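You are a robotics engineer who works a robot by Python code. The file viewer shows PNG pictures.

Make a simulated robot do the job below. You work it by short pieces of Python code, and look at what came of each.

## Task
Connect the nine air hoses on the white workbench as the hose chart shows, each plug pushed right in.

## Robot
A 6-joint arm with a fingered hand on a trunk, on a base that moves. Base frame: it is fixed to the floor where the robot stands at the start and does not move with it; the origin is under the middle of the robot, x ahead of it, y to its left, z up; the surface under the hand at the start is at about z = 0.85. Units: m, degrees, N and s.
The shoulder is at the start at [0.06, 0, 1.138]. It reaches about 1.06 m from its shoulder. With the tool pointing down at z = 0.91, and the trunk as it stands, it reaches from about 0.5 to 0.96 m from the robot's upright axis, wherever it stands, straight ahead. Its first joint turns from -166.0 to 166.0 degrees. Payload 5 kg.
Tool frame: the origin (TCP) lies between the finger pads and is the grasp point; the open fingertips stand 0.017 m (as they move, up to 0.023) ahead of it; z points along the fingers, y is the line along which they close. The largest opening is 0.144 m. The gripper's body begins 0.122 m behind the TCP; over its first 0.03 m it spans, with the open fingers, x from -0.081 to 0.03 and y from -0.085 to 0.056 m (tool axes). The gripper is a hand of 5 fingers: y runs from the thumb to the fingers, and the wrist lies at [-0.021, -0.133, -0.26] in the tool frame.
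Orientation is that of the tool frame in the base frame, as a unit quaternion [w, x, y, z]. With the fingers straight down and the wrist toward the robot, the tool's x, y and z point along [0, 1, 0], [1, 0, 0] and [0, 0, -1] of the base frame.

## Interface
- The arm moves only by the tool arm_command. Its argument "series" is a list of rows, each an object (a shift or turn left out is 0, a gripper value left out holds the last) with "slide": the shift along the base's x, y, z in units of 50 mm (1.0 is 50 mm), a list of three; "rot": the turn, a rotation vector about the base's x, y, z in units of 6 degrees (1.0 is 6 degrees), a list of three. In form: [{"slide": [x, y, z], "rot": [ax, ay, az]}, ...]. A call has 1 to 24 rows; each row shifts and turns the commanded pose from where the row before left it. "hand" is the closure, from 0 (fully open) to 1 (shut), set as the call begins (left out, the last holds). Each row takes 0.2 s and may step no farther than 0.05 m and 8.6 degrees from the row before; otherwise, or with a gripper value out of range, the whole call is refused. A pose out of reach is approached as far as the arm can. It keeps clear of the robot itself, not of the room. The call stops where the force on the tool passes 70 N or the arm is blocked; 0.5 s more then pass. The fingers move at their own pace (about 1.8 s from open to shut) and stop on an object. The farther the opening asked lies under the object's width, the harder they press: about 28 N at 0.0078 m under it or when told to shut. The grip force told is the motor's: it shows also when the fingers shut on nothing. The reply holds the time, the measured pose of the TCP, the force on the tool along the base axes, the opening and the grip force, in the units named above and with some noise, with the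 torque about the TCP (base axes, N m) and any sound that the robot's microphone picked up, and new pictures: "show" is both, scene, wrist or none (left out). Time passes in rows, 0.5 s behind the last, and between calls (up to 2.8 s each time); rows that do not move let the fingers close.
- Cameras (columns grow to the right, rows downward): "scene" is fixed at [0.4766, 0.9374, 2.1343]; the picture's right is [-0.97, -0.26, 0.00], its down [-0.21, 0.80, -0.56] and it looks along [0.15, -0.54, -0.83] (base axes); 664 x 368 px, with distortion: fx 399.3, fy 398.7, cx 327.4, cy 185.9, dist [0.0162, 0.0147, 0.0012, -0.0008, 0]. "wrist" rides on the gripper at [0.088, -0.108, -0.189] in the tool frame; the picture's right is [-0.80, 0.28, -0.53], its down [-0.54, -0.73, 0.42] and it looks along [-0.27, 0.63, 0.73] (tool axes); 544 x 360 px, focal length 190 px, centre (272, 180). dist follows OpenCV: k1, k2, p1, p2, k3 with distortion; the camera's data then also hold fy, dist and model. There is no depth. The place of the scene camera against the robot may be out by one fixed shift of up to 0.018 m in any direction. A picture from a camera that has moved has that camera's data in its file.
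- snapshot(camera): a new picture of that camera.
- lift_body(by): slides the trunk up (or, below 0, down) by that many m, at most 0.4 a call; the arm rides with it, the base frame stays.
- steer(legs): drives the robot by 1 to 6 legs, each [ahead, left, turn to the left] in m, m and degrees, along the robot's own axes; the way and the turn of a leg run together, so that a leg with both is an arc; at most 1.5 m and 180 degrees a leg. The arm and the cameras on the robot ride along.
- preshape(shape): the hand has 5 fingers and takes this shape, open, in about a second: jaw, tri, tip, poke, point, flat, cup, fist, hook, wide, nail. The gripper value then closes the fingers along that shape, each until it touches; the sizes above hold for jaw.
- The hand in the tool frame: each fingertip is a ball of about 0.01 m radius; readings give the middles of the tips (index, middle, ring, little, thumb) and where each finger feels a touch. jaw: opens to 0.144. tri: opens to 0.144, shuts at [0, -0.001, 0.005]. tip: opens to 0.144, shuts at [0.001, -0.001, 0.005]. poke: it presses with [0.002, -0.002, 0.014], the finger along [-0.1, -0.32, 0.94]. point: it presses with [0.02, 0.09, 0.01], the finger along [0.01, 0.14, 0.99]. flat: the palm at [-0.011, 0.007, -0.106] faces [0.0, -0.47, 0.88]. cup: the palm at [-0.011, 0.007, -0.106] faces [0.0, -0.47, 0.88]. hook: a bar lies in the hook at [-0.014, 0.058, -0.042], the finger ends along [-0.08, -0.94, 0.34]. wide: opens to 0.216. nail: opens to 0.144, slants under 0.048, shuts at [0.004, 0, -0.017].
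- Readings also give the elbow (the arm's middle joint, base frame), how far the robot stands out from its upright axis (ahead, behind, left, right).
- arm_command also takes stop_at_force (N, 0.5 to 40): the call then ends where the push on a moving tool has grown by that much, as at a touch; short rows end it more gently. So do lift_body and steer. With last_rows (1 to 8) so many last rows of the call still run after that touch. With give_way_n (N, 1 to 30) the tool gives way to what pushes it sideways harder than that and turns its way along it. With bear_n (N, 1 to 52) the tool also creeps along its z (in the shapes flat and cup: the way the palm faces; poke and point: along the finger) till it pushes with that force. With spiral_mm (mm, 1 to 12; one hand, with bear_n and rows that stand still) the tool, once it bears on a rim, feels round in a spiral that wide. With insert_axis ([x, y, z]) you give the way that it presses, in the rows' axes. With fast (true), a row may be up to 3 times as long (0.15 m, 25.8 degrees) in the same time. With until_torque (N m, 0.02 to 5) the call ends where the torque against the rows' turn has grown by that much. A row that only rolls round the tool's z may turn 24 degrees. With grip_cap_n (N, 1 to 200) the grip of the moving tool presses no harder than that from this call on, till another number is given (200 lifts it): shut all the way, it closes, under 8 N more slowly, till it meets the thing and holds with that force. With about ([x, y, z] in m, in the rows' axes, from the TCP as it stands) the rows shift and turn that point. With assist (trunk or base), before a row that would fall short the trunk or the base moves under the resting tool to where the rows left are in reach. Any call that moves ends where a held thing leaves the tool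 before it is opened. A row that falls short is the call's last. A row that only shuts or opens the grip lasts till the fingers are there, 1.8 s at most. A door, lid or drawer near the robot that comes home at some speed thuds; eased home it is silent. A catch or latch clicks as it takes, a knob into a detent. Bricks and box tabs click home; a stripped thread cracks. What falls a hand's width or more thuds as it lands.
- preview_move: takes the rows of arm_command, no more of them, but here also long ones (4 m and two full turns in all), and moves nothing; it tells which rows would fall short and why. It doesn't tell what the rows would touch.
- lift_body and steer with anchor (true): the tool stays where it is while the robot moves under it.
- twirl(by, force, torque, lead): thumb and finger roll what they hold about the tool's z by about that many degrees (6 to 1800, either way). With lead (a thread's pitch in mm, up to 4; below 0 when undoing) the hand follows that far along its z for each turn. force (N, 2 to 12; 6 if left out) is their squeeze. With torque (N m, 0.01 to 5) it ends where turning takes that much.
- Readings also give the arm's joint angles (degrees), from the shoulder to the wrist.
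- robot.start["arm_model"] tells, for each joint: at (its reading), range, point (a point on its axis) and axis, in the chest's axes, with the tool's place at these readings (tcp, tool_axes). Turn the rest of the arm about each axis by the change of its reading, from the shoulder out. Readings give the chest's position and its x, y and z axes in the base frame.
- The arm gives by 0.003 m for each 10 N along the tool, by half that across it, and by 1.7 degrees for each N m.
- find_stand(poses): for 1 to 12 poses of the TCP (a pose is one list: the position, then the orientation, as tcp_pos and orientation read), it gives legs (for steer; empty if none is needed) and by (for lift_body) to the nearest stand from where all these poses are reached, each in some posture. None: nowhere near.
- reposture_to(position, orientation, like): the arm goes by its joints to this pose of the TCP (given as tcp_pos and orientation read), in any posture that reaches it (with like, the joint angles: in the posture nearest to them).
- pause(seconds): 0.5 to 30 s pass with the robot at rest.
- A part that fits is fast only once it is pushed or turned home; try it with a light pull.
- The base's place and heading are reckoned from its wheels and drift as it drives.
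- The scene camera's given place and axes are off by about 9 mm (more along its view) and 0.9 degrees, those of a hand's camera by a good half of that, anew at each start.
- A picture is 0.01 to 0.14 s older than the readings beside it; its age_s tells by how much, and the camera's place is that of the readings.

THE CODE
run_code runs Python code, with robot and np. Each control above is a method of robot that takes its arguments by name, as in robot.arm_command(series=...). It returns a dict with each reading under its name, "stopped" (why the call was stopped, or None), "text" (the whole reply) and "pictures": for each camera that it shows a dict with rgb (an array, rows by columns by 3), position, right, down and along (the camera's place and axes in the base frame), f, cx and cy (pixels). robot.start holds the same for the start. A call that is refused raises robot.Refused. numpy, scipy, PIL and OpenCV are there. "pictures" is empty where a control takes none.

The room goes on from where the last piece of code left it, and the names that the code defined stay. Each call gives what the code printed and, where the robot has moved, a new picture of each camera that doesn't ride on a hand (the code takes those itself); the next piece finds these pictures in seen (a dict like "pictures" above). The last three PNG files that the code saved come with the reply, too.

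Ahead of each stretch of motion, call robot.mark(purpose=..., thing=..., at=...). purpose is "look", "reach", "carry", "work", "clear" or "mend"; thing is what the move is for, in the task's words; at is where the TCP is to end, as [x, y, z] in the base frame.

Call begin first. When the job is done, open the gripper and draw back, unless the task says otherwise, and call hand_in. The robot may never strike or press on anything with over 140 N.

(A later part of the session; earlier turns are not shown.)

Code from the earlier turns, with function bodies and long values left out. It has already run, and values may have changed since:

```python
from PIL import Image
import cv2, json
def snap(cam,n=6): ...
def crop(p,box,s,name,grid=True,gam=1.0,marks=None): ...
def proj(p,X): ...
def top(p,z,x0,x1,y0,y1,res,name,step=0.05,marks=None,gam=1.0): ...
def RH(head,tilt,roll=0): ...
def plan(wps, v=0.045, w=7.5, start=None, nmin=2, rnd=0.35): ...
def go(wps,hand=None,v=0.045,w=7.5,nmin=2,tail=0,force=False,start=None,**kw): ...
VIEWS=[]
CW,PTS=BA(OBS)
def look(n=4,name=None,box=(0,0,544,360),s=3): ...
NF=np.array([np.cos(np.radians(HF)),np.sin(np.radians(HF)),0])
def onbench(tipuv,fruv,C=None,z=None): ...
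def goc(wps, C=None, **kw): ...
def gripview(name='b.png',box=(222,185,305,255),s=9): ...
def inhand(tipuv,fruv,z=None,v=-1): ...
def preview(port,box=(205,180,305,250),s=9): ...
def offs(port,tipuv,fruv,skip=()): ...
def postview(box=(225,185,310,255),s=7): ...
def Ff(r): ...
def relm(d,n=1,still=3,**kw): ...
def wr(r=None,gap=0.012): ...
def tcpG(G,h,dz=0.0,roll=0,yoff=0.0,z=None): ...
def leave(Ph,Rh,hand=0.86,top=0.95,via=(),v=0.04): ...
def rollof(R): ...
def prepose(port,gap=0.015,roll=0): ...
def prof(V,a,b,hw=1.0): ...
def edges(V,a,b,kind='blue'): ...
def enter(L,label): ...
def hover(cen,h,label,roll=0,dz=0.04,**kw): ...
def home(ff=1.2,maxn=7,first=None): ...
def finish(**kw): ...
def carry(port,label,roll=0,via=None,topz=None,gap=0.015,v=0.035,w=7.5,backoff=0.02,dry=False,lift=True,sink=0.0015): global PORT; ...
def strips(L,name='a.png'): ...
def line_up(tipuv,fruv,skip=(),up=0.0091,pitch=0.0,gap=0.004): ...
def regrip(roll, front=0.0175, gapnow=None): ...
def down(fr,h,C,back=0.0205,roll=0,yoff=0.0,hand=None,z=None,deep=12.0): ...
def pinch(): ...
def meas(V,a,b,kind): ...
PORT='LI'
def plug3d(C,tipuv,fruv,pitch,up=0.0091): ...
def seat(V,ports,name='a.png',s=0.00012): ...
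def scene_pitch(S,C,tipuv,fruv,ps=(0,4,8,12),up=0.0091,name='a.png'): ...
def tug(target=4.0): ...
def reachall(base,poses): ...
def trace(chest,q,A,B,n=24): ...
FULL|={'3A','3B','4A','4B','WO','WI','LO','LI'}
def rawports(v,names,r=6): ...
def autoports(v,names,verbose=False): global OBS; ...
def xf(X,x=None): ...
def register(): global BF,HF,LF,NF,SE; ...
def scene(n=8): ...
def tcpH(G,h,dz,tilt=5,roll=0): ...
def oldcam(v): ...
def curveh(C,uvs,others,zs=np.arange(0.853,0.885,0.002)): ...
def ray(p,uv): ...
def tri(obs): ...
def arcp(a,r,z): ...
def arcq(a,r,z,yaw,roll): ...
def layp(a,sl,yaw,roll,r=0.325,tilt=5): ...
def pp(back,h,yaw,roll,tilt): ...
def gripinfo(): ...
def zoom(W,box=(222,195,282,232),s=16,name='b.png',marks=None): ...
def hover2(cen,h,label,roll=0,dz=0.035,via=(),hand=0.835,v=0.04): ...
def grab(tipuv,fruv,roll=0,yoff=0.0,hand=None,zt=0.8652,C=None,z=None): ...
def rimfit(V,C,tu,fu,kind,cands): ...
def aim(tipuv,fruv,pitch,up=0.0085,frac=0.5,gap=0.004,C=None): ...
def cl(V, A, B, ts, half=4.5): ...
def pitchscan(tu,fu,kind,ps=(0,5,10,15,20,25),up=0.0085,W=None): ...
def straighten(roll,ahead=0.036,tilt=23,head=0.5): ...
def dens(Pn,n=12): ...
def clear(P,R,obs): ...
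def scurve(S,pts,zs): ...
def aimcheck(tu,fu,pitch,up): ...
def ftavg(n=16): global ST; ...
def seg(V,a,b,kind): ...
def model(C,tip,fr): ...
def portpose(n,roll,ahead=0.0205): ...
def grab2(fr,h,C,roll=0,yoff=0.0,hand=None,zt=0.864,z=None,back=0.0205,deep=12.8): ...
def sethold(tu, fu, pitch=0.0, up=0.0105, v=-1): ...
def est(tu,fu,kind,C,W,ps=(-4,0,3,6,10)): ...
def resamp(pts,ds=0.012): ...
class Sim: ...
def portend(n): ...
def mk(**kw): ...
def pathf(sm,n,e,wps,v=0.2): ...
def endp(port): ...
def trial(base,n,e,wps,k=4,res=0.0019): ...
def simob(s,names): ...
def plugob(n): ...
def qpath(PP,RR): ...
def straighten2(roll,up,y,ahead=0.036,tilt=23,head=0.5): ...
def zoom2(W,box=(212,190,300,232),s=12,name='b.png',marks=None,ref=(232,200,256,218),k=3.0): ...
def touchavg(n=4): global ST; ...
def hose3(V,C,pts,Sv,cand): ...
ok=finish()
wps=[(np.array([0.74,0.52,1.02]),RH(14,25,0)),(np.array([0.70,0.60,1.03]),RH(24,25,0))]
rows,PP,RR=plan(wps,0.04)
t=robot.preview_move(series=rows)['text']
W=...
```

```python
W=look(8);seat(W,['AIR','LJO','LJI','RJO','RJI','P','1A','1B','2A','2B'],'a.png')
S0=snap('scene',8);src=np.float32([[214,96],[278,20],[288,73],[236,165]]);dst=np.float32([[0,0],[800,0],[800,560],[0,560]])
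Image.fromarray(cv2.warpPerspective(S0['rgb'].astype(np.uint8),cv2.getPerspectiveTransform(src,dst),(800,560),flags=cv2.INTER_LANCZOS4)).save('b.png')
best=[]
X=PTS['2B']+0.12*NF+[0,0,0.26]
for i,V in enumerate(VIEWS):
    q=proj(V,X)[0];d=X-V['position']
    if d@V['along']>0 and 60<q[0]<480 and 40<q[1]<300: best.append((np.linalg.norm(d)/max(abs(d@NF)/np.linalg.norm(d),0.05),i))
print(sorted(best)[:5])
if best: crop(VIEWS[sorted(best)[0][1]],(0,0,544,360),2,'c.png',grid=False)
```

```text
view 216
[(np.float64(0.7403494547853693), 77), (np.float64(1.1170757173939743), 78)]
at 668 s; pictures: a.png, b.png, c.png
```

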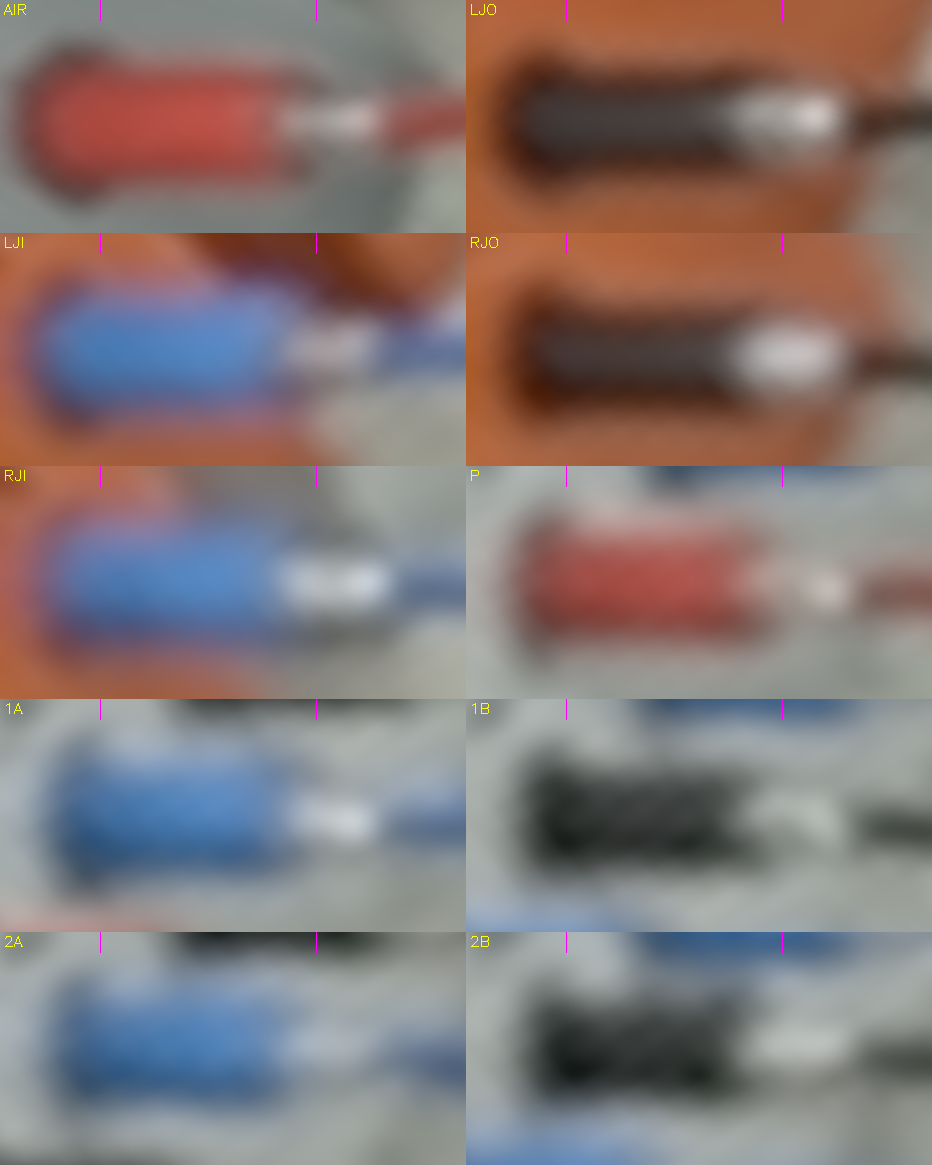

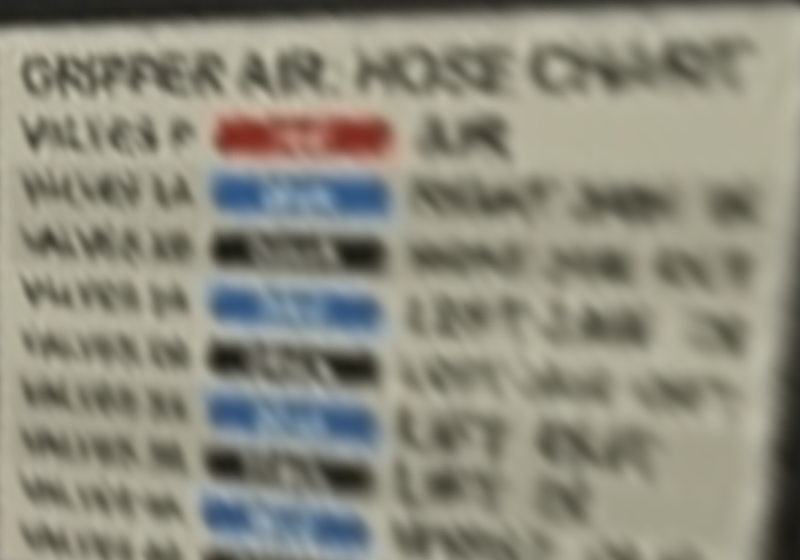

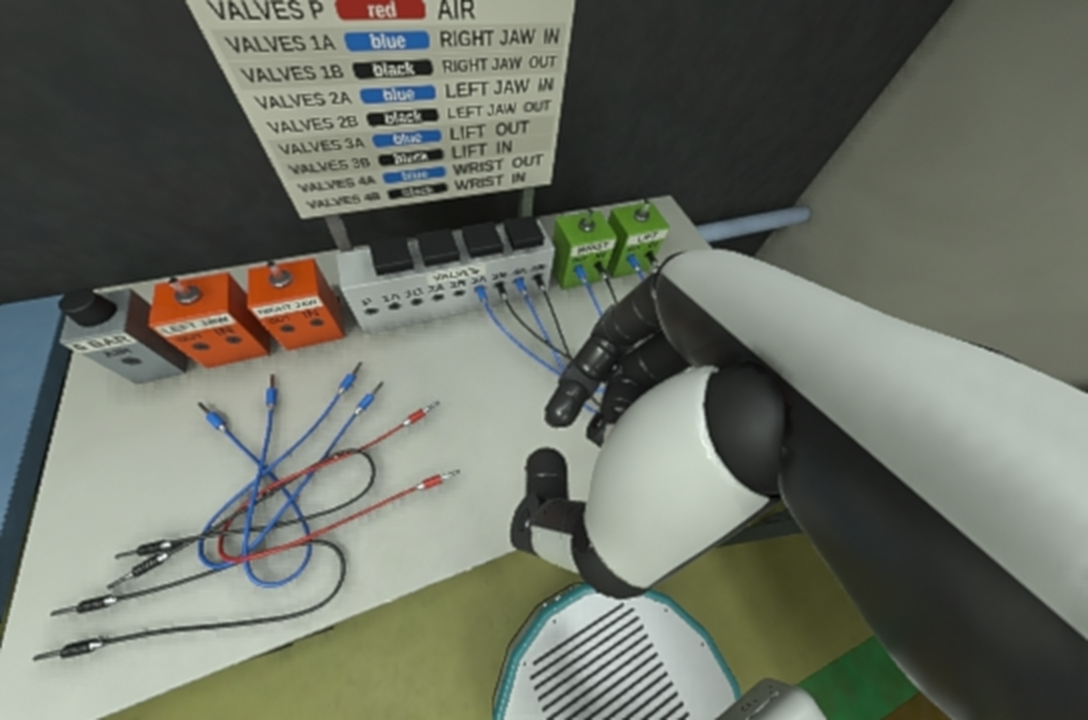

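Request:
hand_in()

```text
Handed in.
```

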